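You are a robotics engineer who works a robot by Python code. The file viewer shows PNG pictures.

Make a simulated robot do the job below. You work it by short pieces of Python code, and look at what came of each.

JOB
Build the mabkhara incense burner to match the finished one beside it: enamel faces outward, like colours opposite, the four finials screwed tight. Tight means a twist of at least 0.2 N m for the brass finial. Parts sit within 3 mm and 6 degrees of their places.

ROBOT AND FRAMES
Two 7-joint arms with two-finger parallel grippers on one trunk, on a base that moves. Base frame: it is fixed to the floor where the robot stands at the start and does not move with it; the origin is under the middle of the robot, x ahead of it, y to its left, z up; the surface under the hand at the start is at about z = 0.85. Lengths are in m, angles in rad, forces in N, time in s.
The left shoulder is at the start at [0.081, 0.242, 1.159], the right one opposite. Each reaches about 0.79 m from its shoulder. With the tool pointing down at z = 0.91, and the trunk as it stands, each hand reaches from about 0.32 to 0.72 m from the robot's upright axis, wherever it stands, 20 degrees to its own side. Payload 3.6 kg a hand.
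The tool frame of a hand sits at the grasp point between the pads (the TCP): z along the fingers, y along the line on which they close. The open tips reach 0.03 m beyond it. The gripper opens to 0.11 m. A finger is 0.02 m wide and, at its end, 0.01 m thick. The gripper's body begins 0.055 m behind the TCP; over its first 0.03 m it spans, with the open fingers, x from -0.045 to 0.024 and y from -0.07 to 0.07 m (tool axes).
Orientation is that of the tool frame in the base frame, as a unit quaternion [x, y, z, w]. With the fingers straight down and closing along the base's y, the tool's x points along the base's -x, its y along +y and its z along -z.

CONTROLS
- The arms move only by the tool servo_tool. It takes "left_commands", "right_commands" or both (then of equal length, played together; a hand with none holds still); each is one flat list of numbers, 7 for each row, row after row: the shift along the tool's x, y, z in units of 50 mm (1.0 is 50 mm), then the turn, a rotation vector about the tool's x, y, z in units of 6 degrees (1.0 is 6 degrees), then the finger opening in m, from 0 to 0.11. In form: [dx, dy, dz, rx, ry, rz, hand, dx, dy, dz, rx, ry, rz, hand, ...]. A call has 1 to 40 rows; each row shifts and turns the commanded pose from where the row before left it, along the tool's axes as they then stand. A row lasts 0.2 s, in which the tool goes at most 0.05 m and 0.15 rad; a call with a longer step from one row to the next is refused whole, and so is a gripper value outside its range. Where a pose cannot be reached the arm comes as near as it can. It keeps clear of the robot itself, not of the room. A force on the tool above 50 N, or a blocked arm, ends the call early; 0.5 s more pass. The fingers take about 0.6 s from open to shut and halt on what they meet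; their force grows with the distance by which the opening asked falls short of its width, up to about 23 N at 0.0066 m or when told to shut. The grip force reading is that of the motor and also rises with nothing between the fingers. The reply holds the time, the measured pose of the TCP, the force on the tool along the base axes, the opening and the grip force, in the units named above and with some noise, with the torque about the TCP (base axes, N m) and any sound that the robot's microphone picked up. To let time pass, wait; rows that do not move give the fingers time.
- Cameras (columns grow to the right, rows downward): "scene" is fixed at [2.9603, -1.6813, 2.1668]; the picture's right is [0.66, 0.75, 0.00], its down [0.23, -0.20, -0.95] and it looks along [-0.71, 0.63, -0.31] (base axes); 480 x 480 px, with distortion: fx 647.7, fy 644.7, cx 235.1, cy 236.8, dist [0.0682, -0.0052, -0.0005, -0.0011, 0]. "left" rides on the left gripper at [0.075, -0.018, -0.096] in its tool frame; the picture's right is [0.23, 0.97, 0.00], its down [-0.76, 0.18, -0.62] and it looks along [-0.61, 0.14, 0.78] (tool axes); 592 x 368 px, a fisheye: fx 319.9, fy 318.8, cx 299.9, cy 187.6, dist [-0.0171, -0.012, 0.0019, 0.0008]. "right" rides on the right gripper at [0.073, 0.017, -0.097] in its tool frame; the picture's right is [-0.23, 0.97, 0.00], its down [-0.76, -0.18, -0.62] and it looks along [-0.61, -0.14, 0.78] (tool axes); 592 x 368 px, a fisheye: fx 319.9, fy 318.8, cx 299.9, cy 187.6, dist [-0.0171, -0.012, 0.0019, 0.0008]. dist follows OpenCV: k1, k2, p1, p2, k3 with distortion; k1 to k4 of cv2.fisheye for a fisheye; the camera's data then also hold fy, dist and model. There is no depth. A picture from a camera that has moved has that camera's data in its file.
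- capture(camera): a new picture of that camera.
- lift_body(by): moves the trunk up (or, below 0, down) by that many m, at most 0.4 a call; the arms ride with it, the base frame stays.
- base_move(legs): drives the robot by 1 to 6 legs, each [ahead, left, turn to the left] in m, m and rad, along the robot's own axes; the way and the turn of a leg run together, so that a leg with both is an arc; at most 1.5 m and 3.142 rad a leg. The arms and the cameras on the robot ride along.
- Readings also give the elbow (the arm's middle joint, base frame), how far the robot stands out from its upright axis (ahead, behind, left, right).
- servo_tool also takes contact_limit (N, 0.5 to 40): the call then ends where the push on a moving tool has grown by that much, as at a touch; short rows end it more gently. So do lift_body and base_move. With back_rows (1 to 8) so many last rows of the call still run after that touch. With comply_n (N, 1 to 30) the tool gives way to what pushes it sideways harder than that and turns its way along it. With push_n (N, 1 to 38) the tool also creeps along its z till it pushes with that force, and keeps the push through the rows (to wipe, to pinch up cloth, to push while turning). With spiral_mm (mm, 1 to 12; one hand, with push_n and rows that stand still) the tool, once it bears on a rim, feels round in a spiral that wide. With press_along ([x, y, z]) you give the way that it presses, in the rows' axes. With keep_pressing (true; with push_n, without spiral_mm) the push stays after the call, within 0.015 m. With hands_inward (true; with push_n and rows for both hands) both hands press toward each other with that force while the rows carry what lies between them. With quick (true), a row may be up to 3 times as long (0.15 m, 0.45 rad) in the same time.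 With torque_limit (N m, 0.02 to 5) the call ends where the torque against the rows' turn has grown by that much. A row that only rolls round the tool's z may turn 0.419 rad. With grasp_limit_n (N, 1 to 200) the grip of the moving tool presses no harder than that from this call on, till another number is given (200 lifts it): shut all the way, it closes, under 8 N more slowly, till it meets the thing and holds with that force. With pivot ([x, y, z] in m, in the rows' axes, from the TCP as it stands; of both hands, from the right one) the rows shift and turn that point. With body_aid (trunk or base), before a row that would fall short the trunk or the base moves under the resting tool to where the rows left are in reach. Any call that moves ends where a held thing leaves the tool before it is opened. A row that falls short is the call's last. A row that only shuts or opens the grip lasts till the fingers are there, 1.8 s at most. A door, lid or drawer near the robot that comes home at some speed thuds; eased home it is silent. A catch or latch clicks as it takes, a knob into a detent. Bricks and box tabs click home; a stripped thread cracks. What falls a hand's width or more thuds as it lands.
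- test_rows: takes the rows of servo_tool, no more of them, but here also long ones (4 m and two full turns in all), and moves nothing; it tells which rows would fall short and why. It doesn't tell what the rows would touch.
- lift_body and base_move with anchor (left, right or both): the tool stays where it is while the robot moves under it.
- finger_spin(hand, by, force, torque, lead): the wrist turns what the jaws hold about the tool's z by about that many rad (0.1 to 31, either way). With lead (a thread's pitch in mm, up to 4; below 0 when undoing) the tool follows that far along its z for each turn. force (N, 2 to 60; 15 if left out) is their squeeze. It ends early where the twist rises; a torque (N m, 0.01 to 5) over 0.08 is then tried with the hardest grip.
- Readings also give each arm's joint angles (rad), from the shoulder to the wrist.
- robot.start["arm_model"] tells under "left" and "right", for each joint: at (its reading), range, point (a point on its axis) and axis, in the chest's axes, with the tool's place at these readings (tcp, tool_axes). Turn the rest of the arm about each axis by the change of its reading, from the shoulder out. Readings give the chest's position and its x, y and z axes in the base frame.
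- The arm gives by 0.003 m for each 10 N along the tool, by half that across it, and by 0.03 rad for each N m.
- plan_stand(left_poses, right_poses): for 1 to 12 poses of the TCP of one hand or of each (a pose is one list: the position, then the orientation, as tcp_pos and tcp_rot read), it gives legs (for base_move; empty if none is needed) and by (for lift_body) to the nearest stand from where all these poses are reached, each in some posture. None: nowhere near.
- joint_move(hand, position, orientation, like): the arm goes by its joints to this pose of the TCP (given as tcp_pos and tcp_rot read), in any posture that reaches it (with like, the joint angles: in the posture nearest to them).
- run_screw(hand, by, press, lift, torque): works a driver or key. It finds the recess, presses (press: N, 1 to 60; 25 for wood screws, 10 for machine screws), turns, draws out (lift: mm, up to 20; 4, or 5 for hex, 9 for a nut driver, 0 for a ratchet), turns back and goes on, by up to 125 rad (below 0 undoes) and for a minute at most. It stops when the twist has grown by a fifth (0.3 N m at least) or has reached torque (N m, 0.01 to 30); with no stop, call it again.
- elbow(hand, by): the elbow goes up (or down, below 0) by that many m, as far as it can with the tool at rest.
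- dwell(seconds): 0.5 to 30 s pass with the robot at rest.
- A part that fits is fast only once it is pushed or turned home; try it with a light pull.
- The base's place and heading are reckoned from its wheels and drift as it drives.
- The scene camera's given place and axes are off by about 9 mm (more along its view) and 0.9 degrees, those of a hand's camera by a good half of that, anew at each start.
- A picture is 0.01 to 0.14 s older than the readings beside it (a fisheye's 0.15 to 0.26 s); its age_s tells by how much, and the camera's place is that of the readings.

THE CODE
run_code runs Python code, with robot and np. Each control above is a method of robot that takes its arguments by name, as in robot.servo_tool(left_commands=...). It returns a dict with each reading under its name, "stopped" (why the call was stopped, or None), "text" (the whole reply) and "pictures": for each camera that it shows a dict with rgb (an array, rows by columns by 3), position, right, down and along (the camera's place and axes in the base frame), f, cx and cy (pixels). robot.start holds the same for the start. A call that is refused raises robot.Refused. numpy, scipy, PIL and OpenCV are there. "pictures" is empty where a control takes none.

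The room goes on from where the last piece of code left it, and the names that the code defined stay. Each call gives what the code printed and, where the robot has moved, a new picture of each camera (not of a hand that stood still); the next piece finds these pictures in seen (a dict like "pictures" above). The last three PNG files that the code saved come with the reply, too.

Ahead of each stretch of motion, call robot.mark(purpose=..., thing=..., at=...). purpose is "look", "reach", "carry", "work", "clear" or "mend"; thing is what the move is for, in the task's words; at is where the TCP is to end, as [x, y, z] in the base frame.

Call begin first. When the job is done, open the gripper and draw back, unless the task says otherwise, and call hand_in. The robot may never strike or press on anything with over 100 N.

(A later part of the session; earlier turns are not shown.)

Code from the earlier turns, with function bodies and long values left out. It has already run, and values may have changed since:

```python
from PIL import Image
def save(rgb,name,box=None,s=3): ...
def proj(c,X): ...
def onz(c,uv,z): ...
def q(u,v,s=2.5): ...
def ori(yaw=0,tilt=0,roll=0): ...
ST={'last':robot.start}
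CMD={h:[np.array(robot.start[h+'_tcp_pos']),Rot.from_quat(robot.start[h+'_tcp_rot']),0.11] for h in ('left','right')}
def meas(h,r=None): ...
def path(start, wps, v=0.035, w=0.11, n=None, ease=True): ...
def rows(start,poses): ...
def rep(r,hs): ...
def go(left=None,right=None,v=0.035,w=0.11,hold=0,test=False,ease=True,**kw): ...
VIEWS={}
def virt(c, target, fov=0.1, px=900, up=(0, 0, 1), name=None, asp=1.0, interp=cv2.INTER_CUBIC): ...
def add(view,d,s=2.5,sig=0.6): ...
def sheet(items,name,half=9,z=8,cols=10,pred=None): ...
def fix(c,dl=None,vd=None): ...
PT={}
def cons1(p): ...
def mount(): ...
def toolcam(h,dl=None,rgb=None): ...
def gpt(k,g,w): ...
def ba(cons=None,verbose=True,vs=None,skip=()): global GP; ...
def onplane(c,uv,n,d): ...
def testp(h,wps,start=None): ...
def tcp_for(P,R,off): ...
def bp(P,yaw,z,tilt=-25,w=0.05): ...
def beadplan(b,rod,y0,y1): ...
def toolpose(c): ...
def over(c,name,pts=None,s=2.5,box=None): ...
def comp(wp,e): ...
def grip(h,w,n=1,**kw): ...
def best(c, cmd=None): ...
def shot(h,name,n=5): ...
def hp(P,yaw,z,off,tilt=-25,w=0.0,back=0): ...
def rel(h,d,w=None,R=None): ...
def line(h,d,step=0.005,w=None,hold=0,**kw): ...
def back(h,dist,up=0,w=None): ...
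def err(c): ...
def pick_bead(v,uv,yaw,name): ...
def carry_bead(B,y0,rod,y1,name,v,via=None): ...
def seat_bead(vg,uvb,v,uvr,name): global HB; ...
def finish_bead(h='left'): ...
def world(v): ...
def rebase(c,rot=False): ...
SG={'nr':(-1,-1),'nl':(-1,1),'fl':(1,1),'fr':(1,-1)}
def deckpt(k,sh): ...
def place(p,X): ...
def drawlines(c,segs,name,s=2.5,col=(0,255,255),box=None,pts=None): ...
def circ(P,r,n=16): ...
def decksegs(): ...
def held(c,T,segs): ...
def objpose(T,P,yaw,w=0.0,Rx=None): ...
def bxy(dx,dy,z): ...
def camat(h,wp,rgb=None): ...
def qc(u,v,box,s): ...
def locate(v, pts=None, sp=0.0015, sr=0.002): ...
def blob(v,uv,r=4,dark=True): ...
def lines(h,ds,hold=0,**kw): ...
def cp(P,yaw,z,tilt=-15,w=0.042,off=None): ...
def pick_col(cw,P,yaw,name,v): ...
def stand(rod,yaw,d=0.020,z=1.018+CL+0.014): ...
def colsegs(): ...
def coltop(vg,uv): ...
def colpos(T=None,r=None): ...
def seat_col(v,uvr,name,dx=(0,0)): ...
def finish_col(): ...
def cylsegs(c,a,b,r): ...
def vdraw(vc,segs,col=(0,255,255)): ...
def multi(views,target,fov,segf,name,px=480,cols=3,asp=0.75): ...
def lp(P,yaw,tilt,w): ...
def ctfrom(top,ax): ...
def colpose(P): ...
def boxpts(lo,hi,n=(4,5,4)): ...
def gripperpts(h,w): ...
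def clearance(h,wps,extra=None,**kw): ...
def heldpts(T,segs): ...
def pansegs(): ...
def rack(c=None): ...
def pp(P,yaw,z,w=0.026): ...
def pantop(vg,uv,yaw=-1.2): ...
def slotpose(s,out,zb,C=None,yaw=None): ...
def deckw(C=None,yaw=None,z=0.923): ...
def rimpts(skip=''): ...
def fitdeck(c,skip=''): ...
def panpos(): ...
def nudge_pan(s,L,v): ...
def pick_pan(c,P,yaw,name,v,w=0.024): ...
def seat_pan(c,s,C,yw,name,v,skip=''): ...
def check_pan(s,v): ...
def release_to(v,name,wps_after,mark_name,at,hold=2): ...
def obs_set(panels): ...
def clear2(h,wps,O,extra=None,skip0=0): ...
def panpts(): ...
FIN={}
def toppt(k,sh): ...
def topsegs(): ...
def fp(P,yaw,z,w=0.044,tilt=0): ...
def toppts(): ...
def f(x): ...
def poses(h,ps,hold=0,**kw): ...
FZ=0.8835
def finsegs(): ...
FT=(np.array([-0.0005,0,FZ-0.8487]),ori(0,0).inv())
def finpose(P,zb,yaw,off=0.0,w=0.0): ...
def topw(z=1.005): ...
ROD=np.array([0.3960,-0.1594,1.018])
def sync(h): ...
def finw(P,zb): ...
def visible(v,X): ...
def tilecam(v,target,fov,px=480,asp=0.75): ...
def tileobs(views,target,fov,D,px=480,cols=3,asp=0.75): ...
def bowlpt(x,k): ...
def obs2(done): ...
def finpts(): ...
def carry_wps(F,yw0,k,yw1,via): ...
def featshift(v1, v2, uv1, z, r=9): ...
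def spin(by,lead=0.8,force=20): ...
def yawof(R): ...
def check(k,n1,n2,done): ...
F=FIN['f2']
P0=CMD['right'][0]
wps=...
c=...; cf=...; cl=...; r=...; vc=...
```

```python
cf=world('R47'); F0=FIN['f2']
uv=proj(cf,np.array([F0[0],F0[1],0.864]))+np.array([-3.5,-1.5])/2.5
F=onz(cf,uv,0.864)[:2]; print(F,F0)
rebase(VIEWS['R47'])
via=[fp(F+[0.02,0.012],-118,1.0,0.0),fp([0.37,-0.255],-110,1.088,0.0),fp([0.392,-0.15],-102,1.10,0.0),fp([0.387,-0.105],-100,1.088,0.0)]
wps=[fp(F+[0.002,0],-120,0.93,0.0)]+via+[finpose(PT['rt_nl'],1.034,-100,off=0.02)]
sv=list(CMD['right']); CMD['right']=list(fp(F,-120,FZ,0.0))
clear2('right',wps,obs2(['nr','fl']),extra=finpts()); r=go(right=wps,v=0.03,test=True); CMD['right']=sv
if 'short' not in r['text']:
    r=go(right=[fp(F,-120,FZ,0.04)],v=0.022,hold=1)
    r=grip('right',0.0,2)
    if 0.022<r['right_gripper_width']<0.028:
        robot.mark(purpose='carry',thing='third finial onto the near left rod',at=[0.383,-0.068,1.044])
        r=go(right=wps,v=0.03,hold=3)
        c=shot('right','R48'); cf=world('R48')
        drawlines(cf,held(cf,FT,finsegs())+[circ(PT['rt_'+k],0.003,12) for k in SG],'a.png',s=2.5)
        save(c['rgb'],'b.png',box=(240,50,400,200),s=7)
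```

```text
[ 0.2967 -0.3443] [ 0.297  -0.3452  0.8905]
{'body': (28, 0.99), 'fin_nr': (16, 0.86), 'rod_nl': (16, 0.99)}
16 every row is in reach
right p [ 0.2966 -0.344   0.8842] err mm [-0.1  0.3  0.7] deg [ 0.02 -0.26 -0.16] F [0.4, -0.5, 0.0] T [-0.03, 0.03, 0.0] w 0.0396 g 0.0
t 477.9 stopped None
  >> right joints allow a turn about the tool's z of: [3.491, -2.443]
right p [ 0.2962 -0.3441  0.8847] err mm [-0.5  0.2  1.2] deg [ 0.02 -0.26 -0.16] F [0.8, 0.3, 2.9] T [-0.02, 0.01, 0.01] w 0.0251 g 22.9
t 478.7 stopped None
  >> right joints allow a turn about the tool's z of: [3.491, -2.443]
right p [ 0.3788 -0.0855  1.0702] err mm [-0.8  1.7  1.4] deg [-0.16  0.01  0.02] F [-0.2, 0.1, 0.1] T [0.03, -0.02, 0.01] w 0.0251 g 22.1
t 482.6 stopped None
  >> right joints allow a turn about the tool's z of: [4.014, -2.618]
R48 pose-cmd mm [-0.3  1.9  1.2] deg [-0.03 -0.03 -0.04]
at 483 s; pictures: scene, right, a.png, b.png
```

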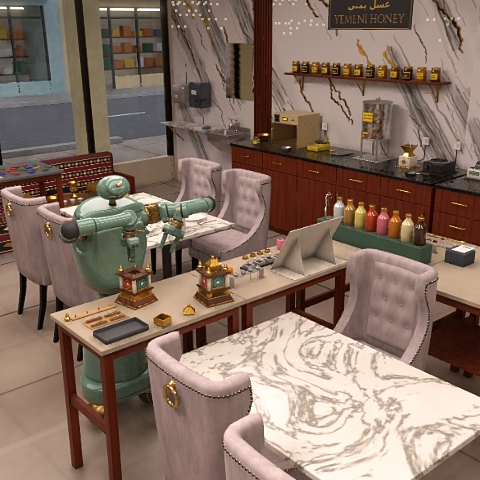

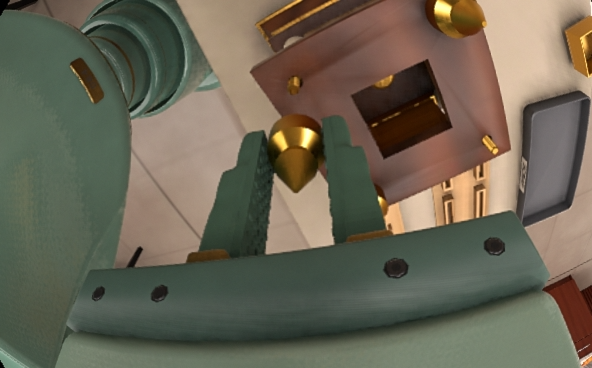

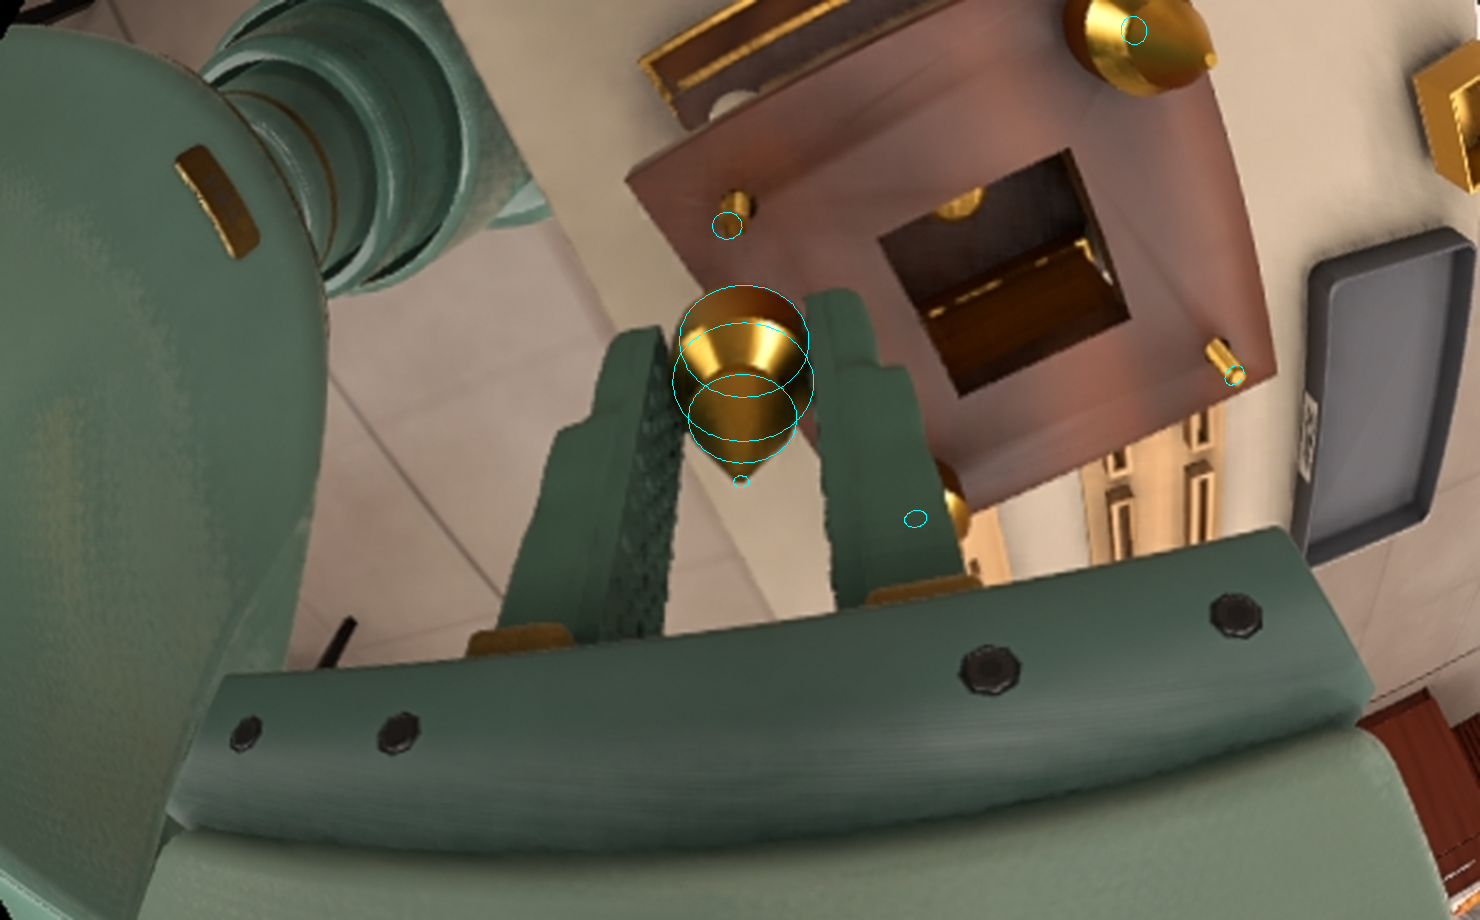

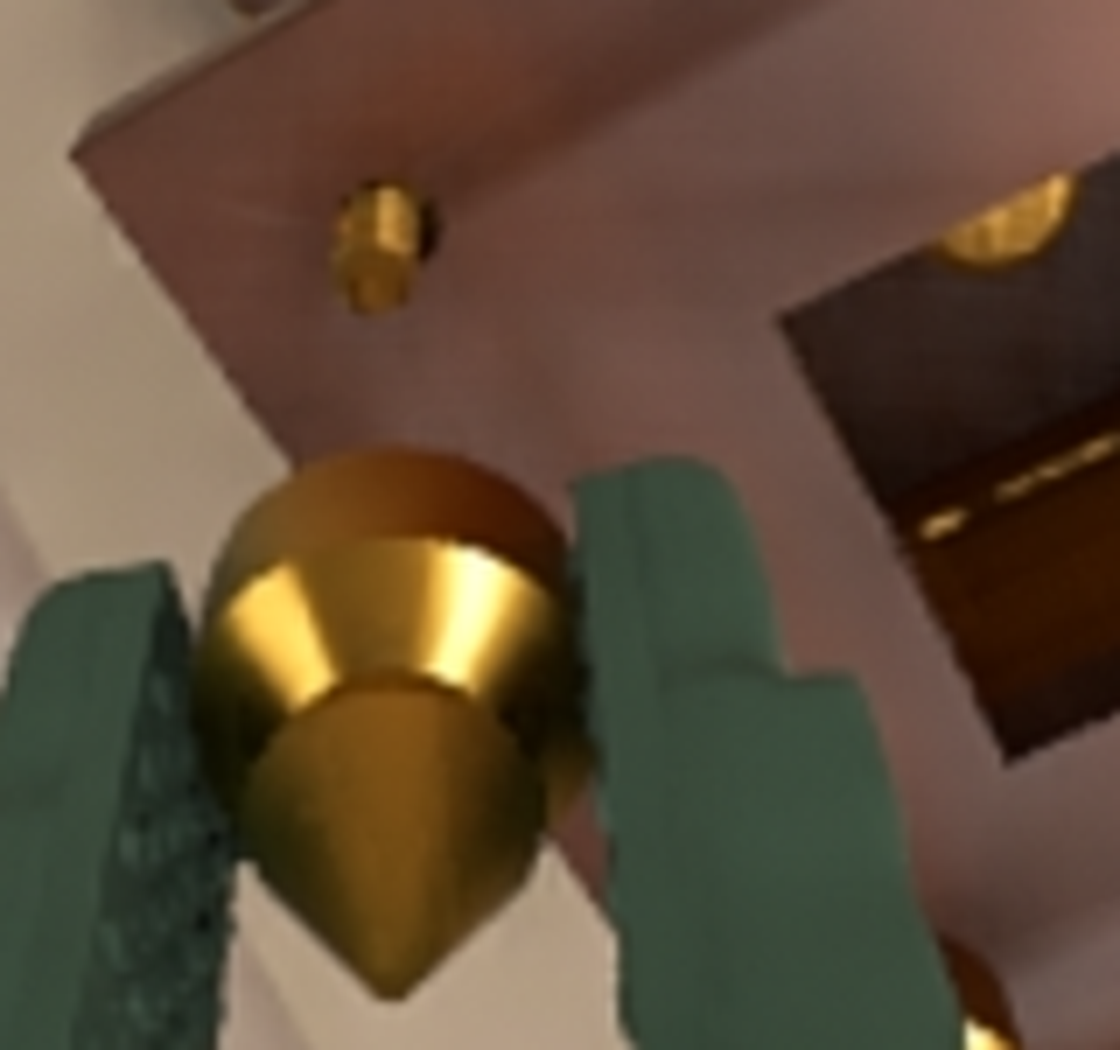

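```python
cf=world('R48'); ROD3=onz(cf,qc(374,280,(240,50),7),1.0183); print(ROD3,PT['rt_nl'])
rebase(VIEWS['R48'])
tg=objpose((np.array([0.0,0,0.0358]),FT[1]),[ROD3[0],ROD3[1],1.021],-100)
r=go(right=[(tg[0]+[-0.0005,-0.0025,0.004],tg[1],0.0),tg],v=0.008,hold=1)
r=line('right',[0,0,-0.016],step=0.0013,hold=2,contact_limit=5)
print(r['text'].split('right_tcp_pos')[1][:200])
c=shot('right','R49'); cf=world('R49'); print(c['P'])
drawlines(cf,held(cf,FT,finsegs())+[circ(PT['rt_'+k],0.003,12) for k in SG],'a.png',s=2.5)
c=shot('left','L37'); cl=world('L37')
vc=virt(cl,bxy(0,0,1.01),0.2,1000,asp=0.8)
Image.fromarray(vdraw(vc,finw(PT['rt_nl'],1.005)+topw(1.005))).save('b.png')
```

```text
[ 0.3842 -0.0682  1.0183] [ 0.3829 -0.068   1.0183]
right p [ 0.3834 -0.0692  1.0555] err mm [-0.8 -1.  -1.3] deg [-0.16  0.01  0.02] F [0.3, 0.0, -0.6] T [0.0, -0.02, -0.01] w 0.0251 g 22.0
t 484.0 stopped None
  >> right joints allow a turn about the tool's z of: [4.014, -2.618]
right p [ 0.3847 -0.0694  1.0519] err mm [ 0.5 -1.2 11.1] deg [-0.07  0.09  0.02] F [-2.3, 1.4, -0.7] T [0.02, 0.06, -0.02] w 0.0246 g 23.0
t 486.0 stopped stopped in row 8 (right hand): the force on the tool changed by as much as was asked; the commanded pose now lies on the row's line, as far along as the tool got
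  >> right joints allow a turn about the tool's z of: [4.014, -2.618] | stopped in row 8 (right hand): the force on the tool changed by as much as was asked; the commanded pose now lies on the row's line, as far along as the tool got
: [0.3847, -0.0694, 1.0519]
right_tcp_rot: [0.766, 0.643, -0.001, 0.0]
right_contact_force: [-2.3, 1.4, -0.7]
right_ft_torque: [0.02, 0.06, -0.02]
right_gripper_width: 0.0246
right_gripper_force: 23.0
R49 pose-cmd mm [-0.8  0.5 -0.4] deg [-0.03  0.1  -0.06]
[ 0.3839 -0.0689  1.0515]
L37 pose-cmd mm [ 0.8  0.7 -2.9] deg [-0.11 -0.25 -0.04]
at 486 s; pictures: scene, right, a.png, b.png
```

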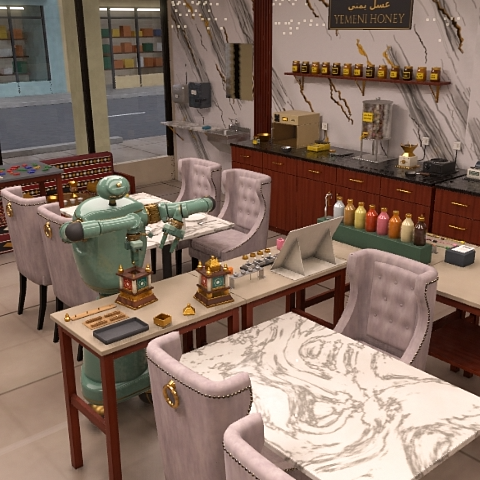

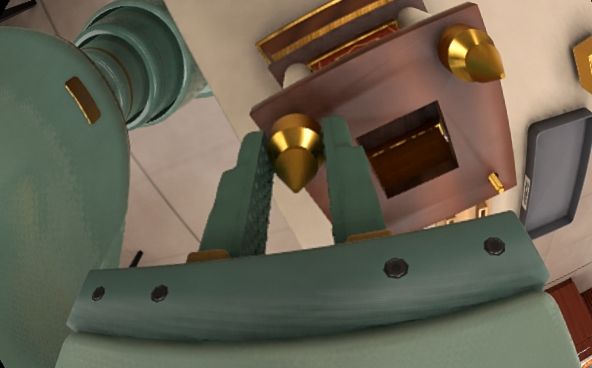

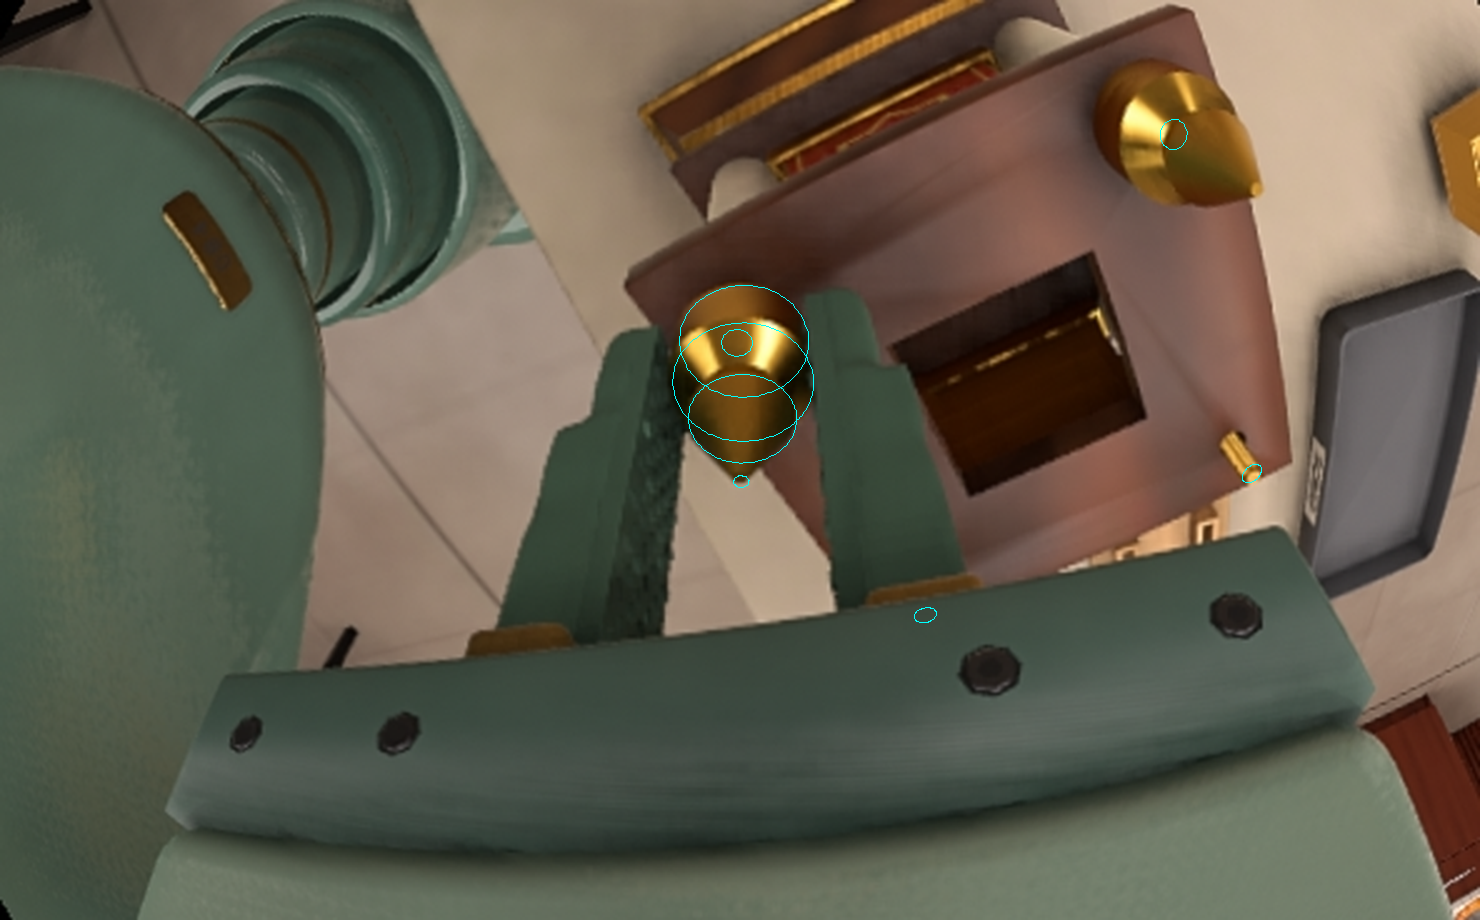

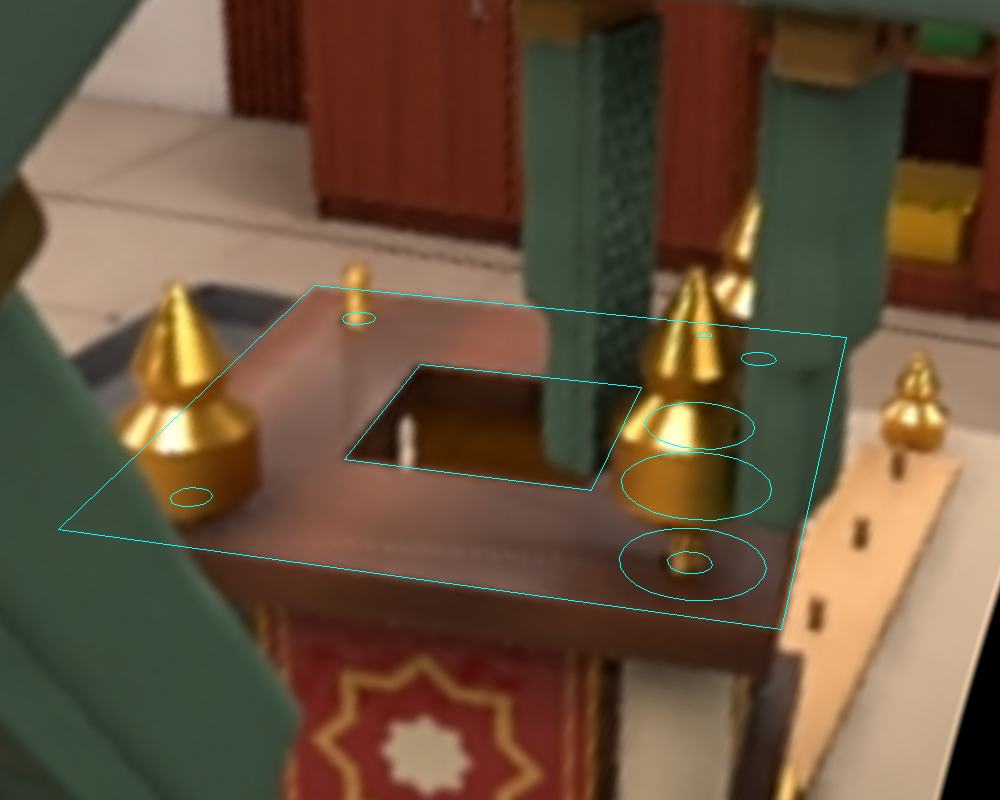

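```python
r=lines('right',[[-0.0008,0.0004,-0.0002],[-0.0005,0.0003,-0.0008]]+[[0,0,-0.001]]*9,hold=2,contact_limit=5)
print(r['text'].split('right_tcp_pos')[1][:200])
c=shot('right','R50'); cf=world('R50'); print(c['P'])
c=shot('left','L38'); cl=world('L38')
vc=virt(cl,bxy(0,0,1.01),0.2,1000,asp=0.8)
Image.fromarray(vdraw(vc,finw(PT['rt_nl'],1.008)+topw(1.005))).save('b.png')
```

```text
right p [ 0.3834 -0.0692  1.0452] err mm [ 0.  -0.5  3.3] deg [-0.09 -0.07  0.02] F [0.7, 1.3, -1.6] T [0.03, -0.07, -0.01] w 0.0245 g 23.5
t 489.0 stopped stopped in row 12 (right hand): the force on the tool changed by as much as was asked; the commanded pose now lies on the row's line, as far along as the tool got
  >> right joints allow a turn about the tool's z of: [4.014, -2.618] | stopped in row 12 (right hand): the force on the tool changed by as much as was asked; the commanded pose now lies on the row's line, as far along as the tool got
: [0.3834, -0.0692, 1.0452]
right_tcp_rot: [0.766, 0.643, 0.0, 0.001]
right_contact_force: [0.7, 1.3, -1.6]
right_ft_torque: [0.03, -0.07, -0.01]
right_gripper_width: 0.0245
right_gripper_force: 23.5

R50 pose-cmd mm [ 0.8  0.2 -0.8] deg [-0.01 -0.11 -0.05]
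[ 0.3842 -0.069   1.0444]
L38 pose-cmd mm [ 1.   0.9 -3. ] deg [-0.12 -0.24 -0.04]
at 489 s; pictures: scene, right, b.png
```

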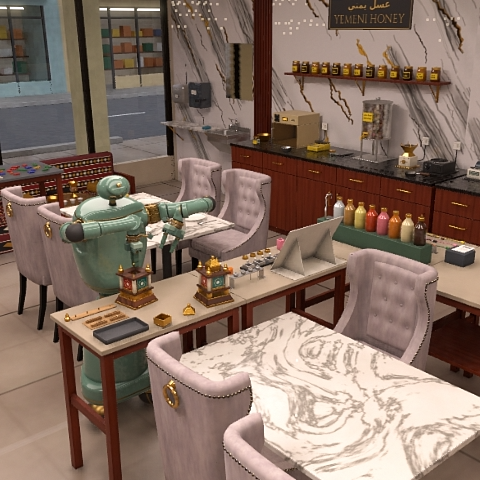

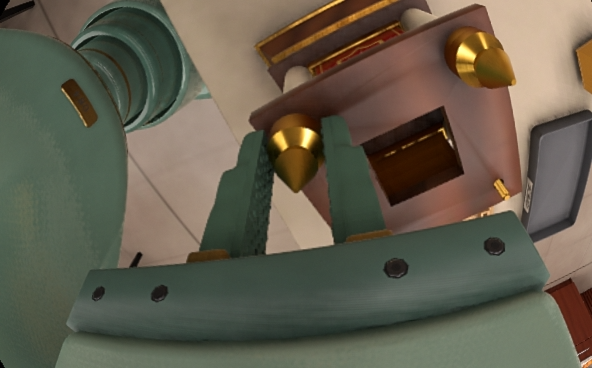

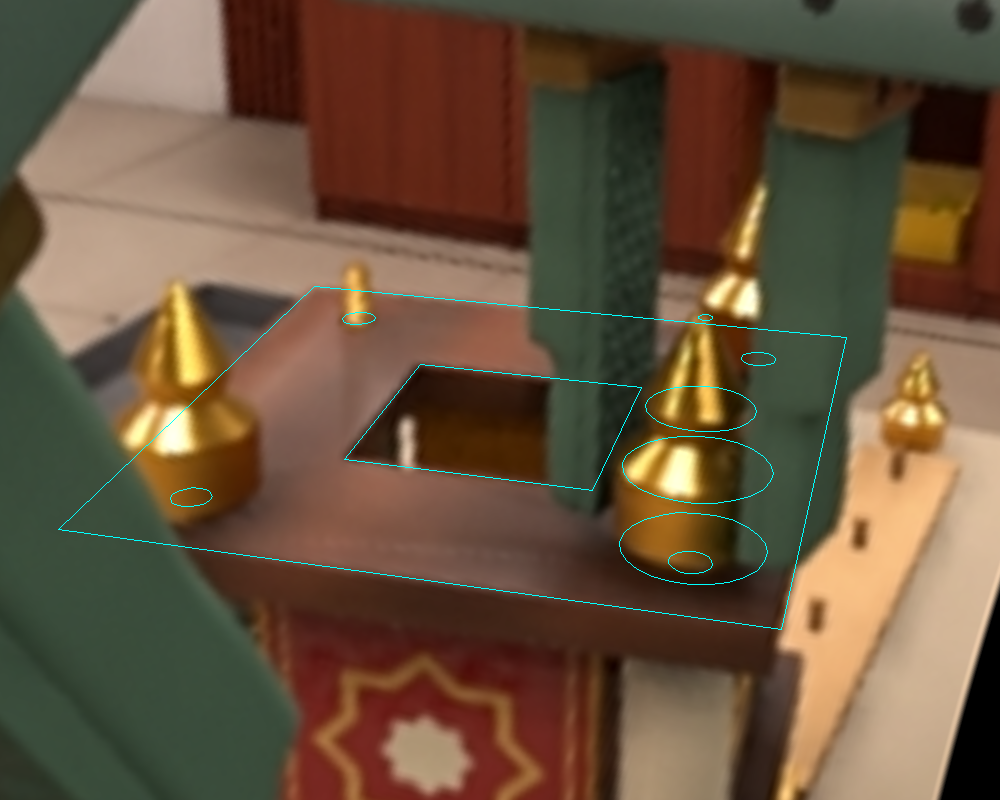

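```python
robot.mark(purpose='work',thing='screw the third finial tight',at=[0.383,-0.068,1.041])
r=spin(31)
if 'stopped' not in r['text'] and not r['stopped']:
    r=spin(20)
check('nl','R51','L39',['nr','fl','nl'])
```

```text
t: 553.4 | right_tcp_pos: [0.3821, -0.0688, 1.0416] | right_tcp_rot: [-0.418, 0.909, -0.01, -0.004] | right_contact_force: [-0.2, -0.8, -0.1] | right_mean force: [0.55, 0.0, -0.57] | right_ft_torque: [-0.01, -0.01, -0.01] | right_gripper_width: 0.0388 | right_gripper_force: 0.1 | right_joint angles: [1.665, 0.407, -1.223, 2.073, -2.426, 2.445, 3.005] | right_elbow: [0.3813, -0.3409, 1.1414] | fingers rolled: 22.515 | strokes: 8
t: 583.9 | right_tcp_pos: [0.3823, -0.0689, 1.0417] | right_tcp_rot: [0.999, -0.05, 0.006, 0.006] | right_contact_force: [0.4, 0.2, 0.2] | right_mean force: [-0.12, 0.08, 0.29] | right_ft_torque: [0.01, 0.0, -0.02] | right_gripper_width: 0.0384 | right_gripper_force: 0.1 | right_joint angles: [1.946, 0.466, -1.517, 2.084, -2.005, 1.977, 1.077] | right_elbow: [0.3669, -0.3532, 1.2154] | fingers rolled: 3.648 | strokes: 4 | stopped: the twist at the wrist rose to the torque asked for
R51 pose-cmd mm [ 0.9  0.4 -0.6] deg [ 0.1  -0.09  0.03]
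yaw 174.30583700893035
L39 pose-cmd mm [ 0.9  0.6 -2.9] deg [-0.11 -0.25 -0.04]
at 584 s; pictures: scene, right, a.png, b.png
```

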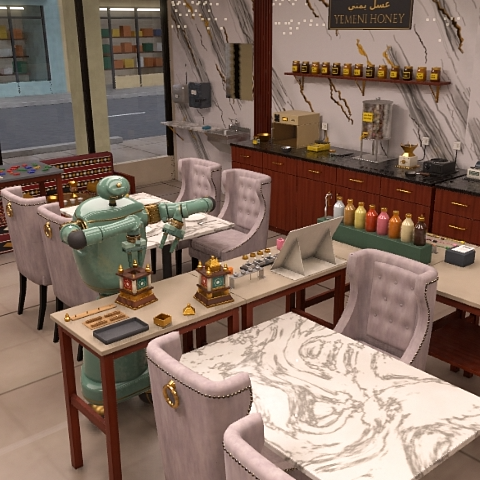

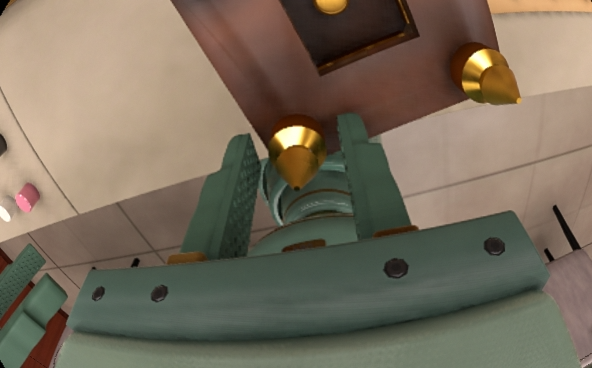

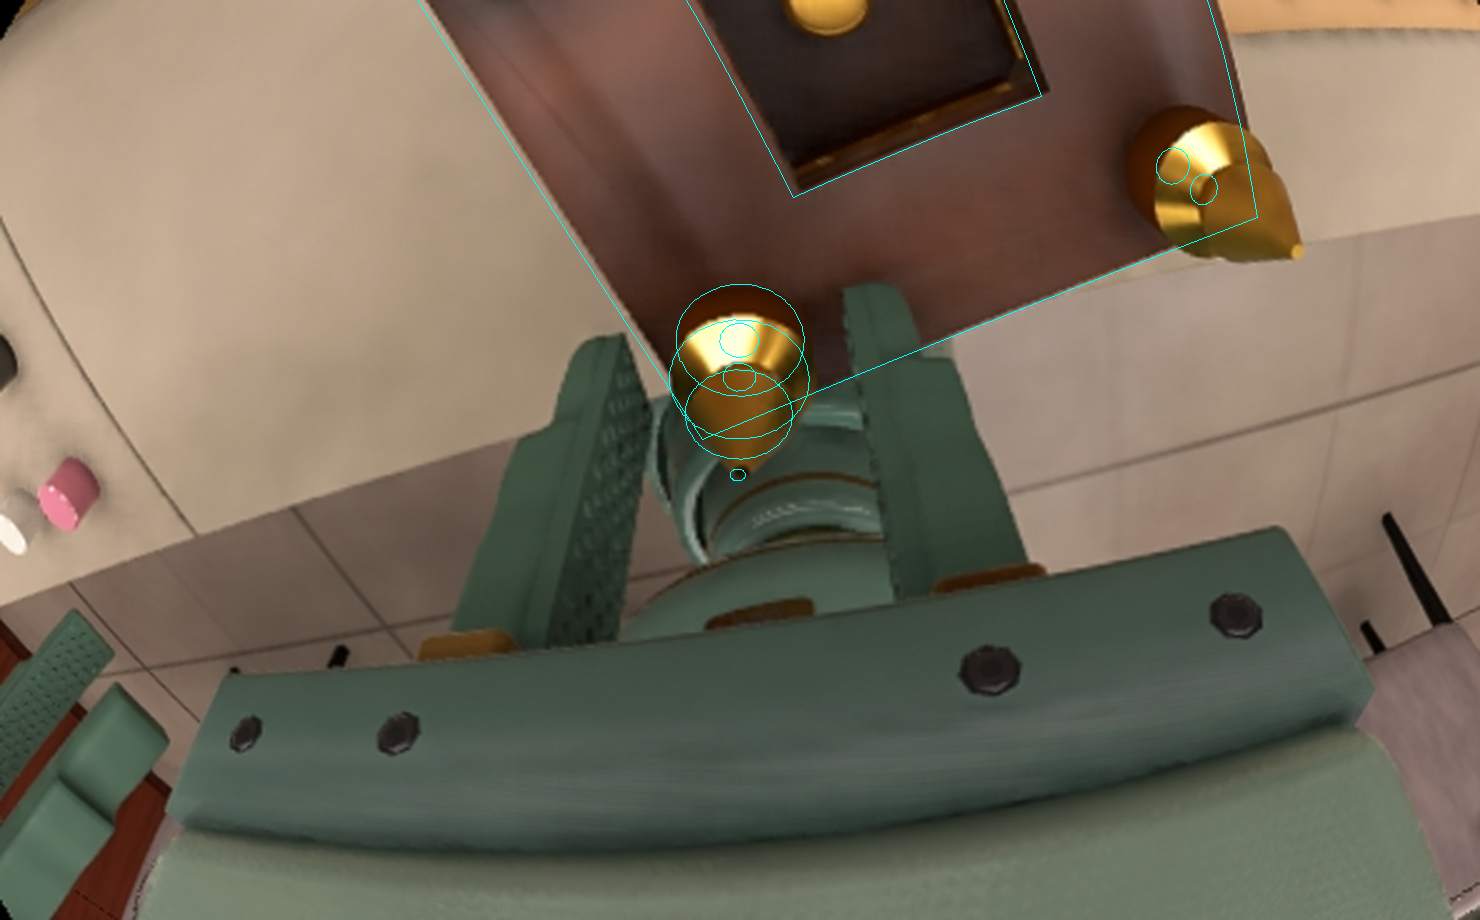

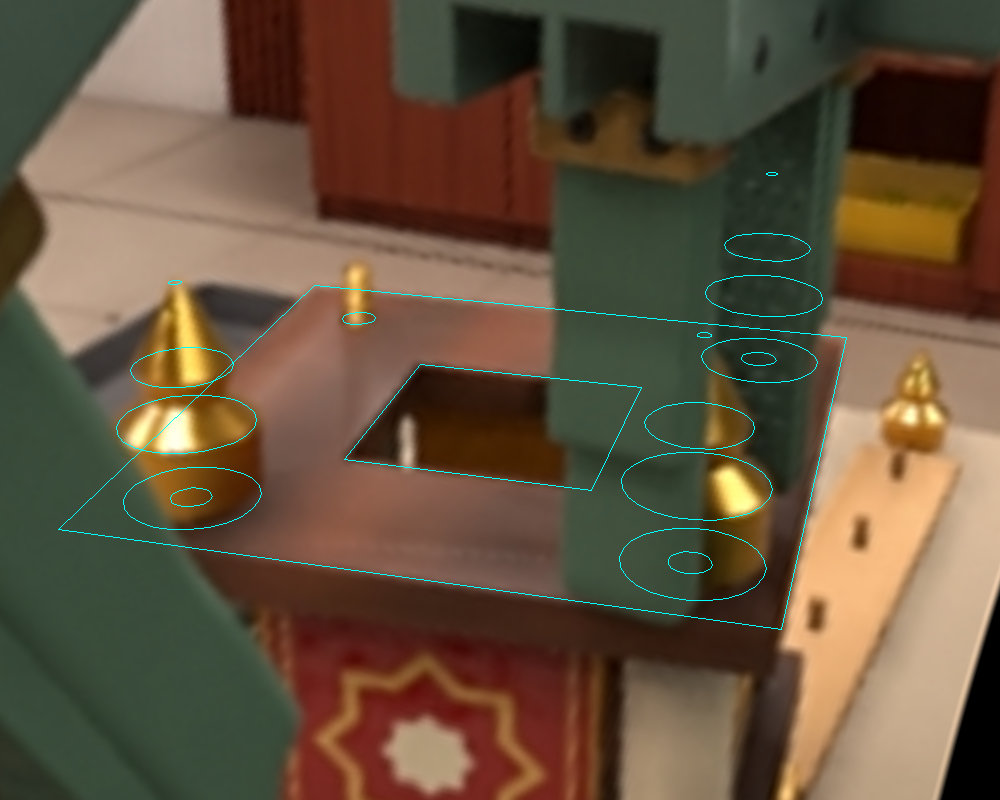

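```python
cf=world('R47'); print([np.round(onz(cf,q(*u),0.853),4) for u in ((1180,305),(1277,238))], onz(cf,q(1315,372),0.8907))
rebase(VIEWS['R51'])
F=FIN['f4']; P0=CMD['right'][0]
wps=[fp([P0[0]+0.002,P0[1]-0.002],-184,1.09,0.04),fp([0.40,-0.2],-150,1.10,0.04),fp([0.404,-0.40],-100,1.02,0.04),fp([F[0],F[1]+0.002],-90,0.95,0.04)]
clear2('right',wps+[fp(F,-90,FZ,0.04)],obs2(['nr','fl','nl']),skip0=14)
r=go(right=wps+[fp(F,-90,FZ,0.04)],v=0.032,test=True)
if 'short' not in r['text']:
    robot.mark(purpose='reach',thing='fourth finial',at=[F[0],F[1],FZ])
    r=go(right=wps,v=0.032,w=0.125,hold=3)
    c=shot('right','R52'); cf=world('R52')
    drawlines(cf,finw(F,0.849),'a.png',s=2.5)
    c=shot('left','L40'); cl=world('L40')
    vc=virt(cl,bxy(0,0,1.01),0.2,1000,asp=0.8)
    Image.fromarray(vdraw(vc,finw(ROD,1.005)+finw(PT['rt_fl'],1.005)+finw(PT['rt_nl'],1.005)+topw(1.005))).save('b.png')
```

```text
[array([ 0.3838, -0.4449,  0.853 ]), array([ 0.4234, -0.4461,  0.853 ])] [ 0.4055 -0.463   0.8907]
{'fin_nr': (20, 0.1), 'fin_nl': (15, 0.0)}
21 every row is in reach
right p [ 0.403  -0.4566  0.9508] err mm [-0.9  1.7  0.8] deg [ 0.24 -0.08  0.08] F [-0.2, 0.1, -0.6] T [0.0, 0.02, 0.0] w 0.0401 g 0.1
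t 588.2 stopped None
  >> right joints allow a turn about the tool's z of: [4.712, -1.222]
R52 pose-cmd mm [-0.8  1.6  0.4] deg [ 0.26  0.01 -0.  ]
L40 pose-cmd mm [ 0.9  0.4 -2.9] deg [-0.1  -0.25 -0.04]
at 588 s; pictures: scene, right, a.png, b.png
```

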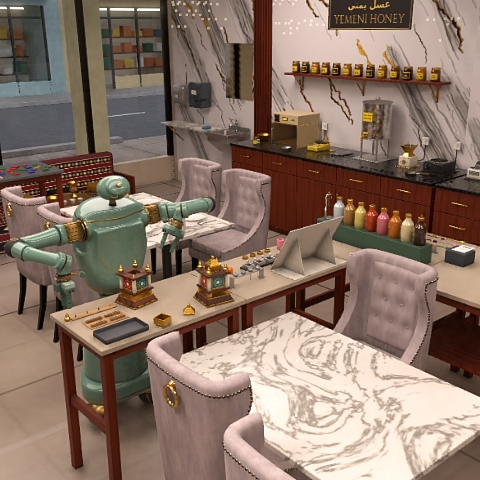

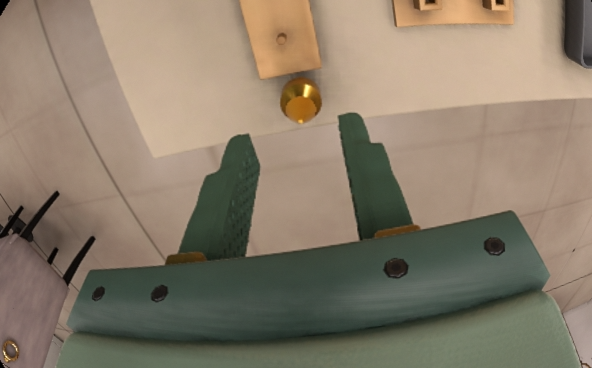

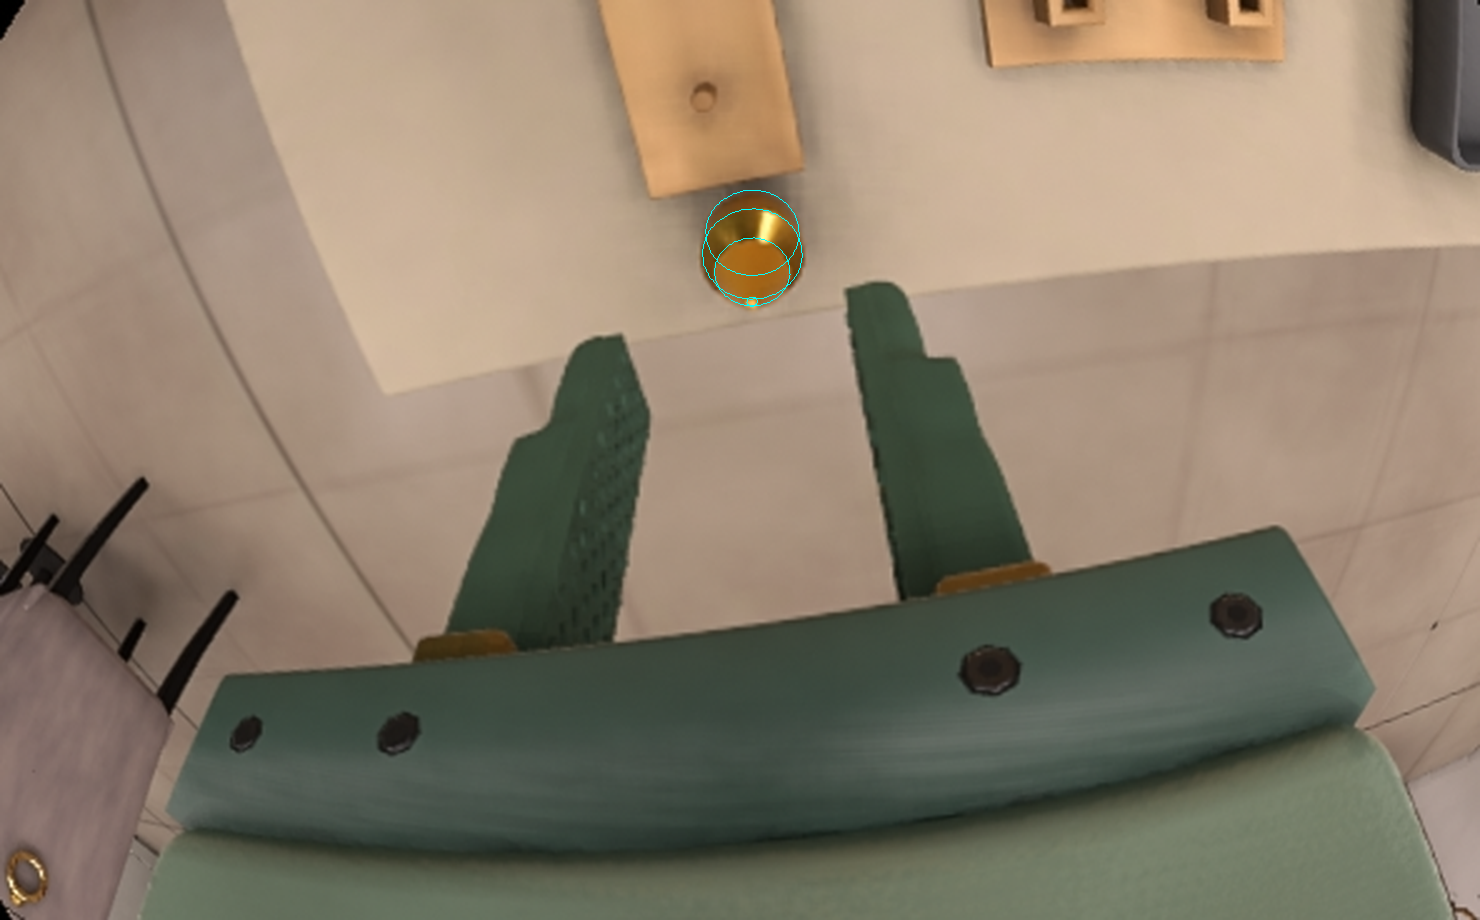

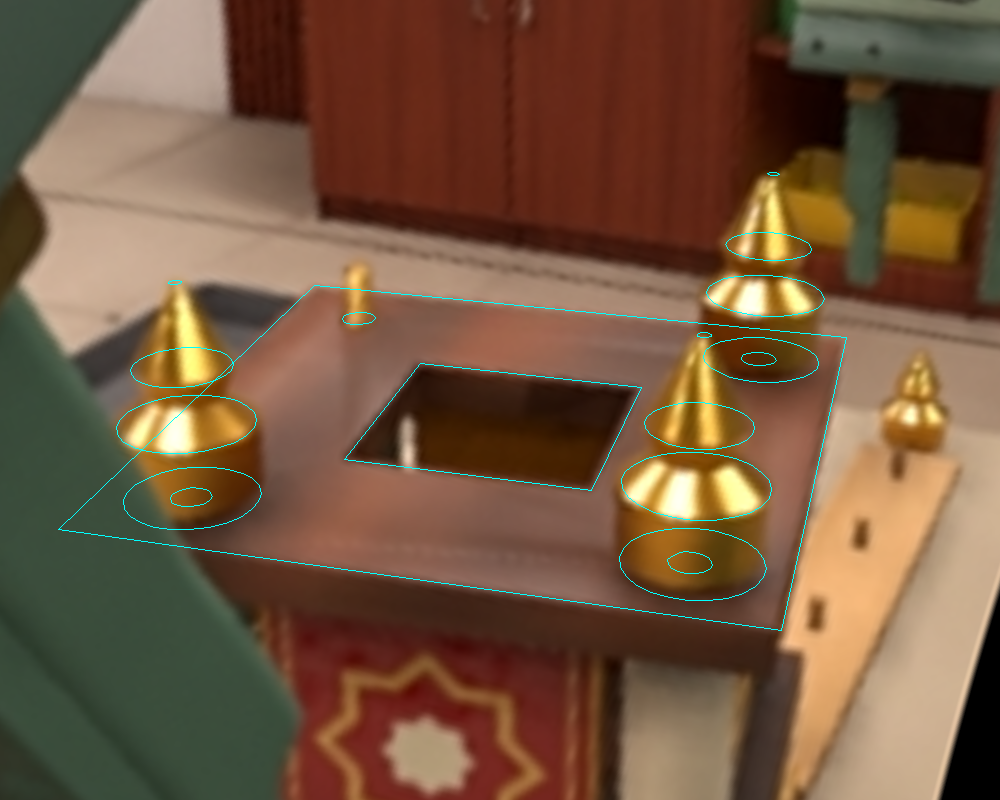

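```python
cf=world('R52'); F=onz(cf,q(752,303),0.8907)[:2]; print(F,FIN['f4'],[np.round(onz(cf,q(*u),0.853),4) for u in ((651,197),(803,168))])
rebase(VIEWS['R52'])
via=[fp([0.425,-0.39],-92,1.02,0.0),fp([0.475,-0.22],-98,1.073,0.0)]
wps=[fp(F+[0.001,0],-90,0.93,0.0)]+via+[finpose(PT['rt_fr'],1.034,-100,off=0.02)]
sv=list(CMD['right']); CMD['right']=list(fp(F,-90,FZ,0.0))
clear2('right',wps,obs2(['nr','fl','nl']),extra=finpts()); r=go(right=wps,v=0.03,test=True); CMD['right']=sv
if 'short' not in r['text']:
    r=go(right=[fp(F,-90,FZ+0.0005,0.04)],v=0.022,hold=1)
    r=grip('right',0.0,2)
    if 0.022<r['right_gripper_width']<0.028:
        robot.mark(purpose='carry',thing='fourth finial onto the far right rod',at=[0.4877,-0.146,1.044])
        r=go(right=wps,v=0.032,hold=3)
        c=shot('right','R53'); cf=world('R53')
        drawlines(cf,held(cf,FT,finsegs())+[circ(PT['rt_'+k],0.003,12) for k in SG],'a.png',s=2.5)
        save(c['rgb'],'b.png',box=(240,50,400,200),s=7)
```

```text
[ 0.4038 -0.4607] [ 0.4039 -0.4603  0.8909] [array([ 0.3811, -0.4426,  0.853 ]), array([ 0.4207, -0.4436,  0.853 ])]
{'body': (28, 0.99), 'rod_fr': (16, 0.99)}
15 every row is in reach
right p [ 0.4026 -0.463   0.8823] err mm [-1.2 -2.3 -1.7] deg [ 0.24 -0.08 -0.  ] F [0.6, 1.2, -0.3] T [0.0, -0.02, -0.04] w 0.0401 g 0.2
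t 589.5 stopped None
  >> right joints allow a turn about the tool's z of: [4.538, -1.396]
right p [ 0.4029 -0.4629  0.8823] err mm [-0.9 -2.2 -1.7] deg [-0.08 -0.24 -0.16] F [-0.2, -0.7, 0.6] T [-0.05, -0.03, -0.02] w 0.0249 g 23.2
t 590.3 stopped None
  >> right joints allow a turn about the tool's z of: [4.538, -1.396]
right p [ 0.4839 -0.1676  1.0698] err mm [-0.4 -2.4  1. ] deg [-0.07  0.09  0.18] F [0.1, 0.1, -0.2] T [-0.03, -0.03, 0.02] w 0.0249 g 22.7
t 593.8 stopped None
  >> right joints allow a turn about the tool's z of: [4.363, -2.094]
R53 pose-cmd mm [ 0.1 -1.4  0.4] deg [0.03 0.13 0.15]
at 594 s; pictures: scene, right, a.png, b.png
```

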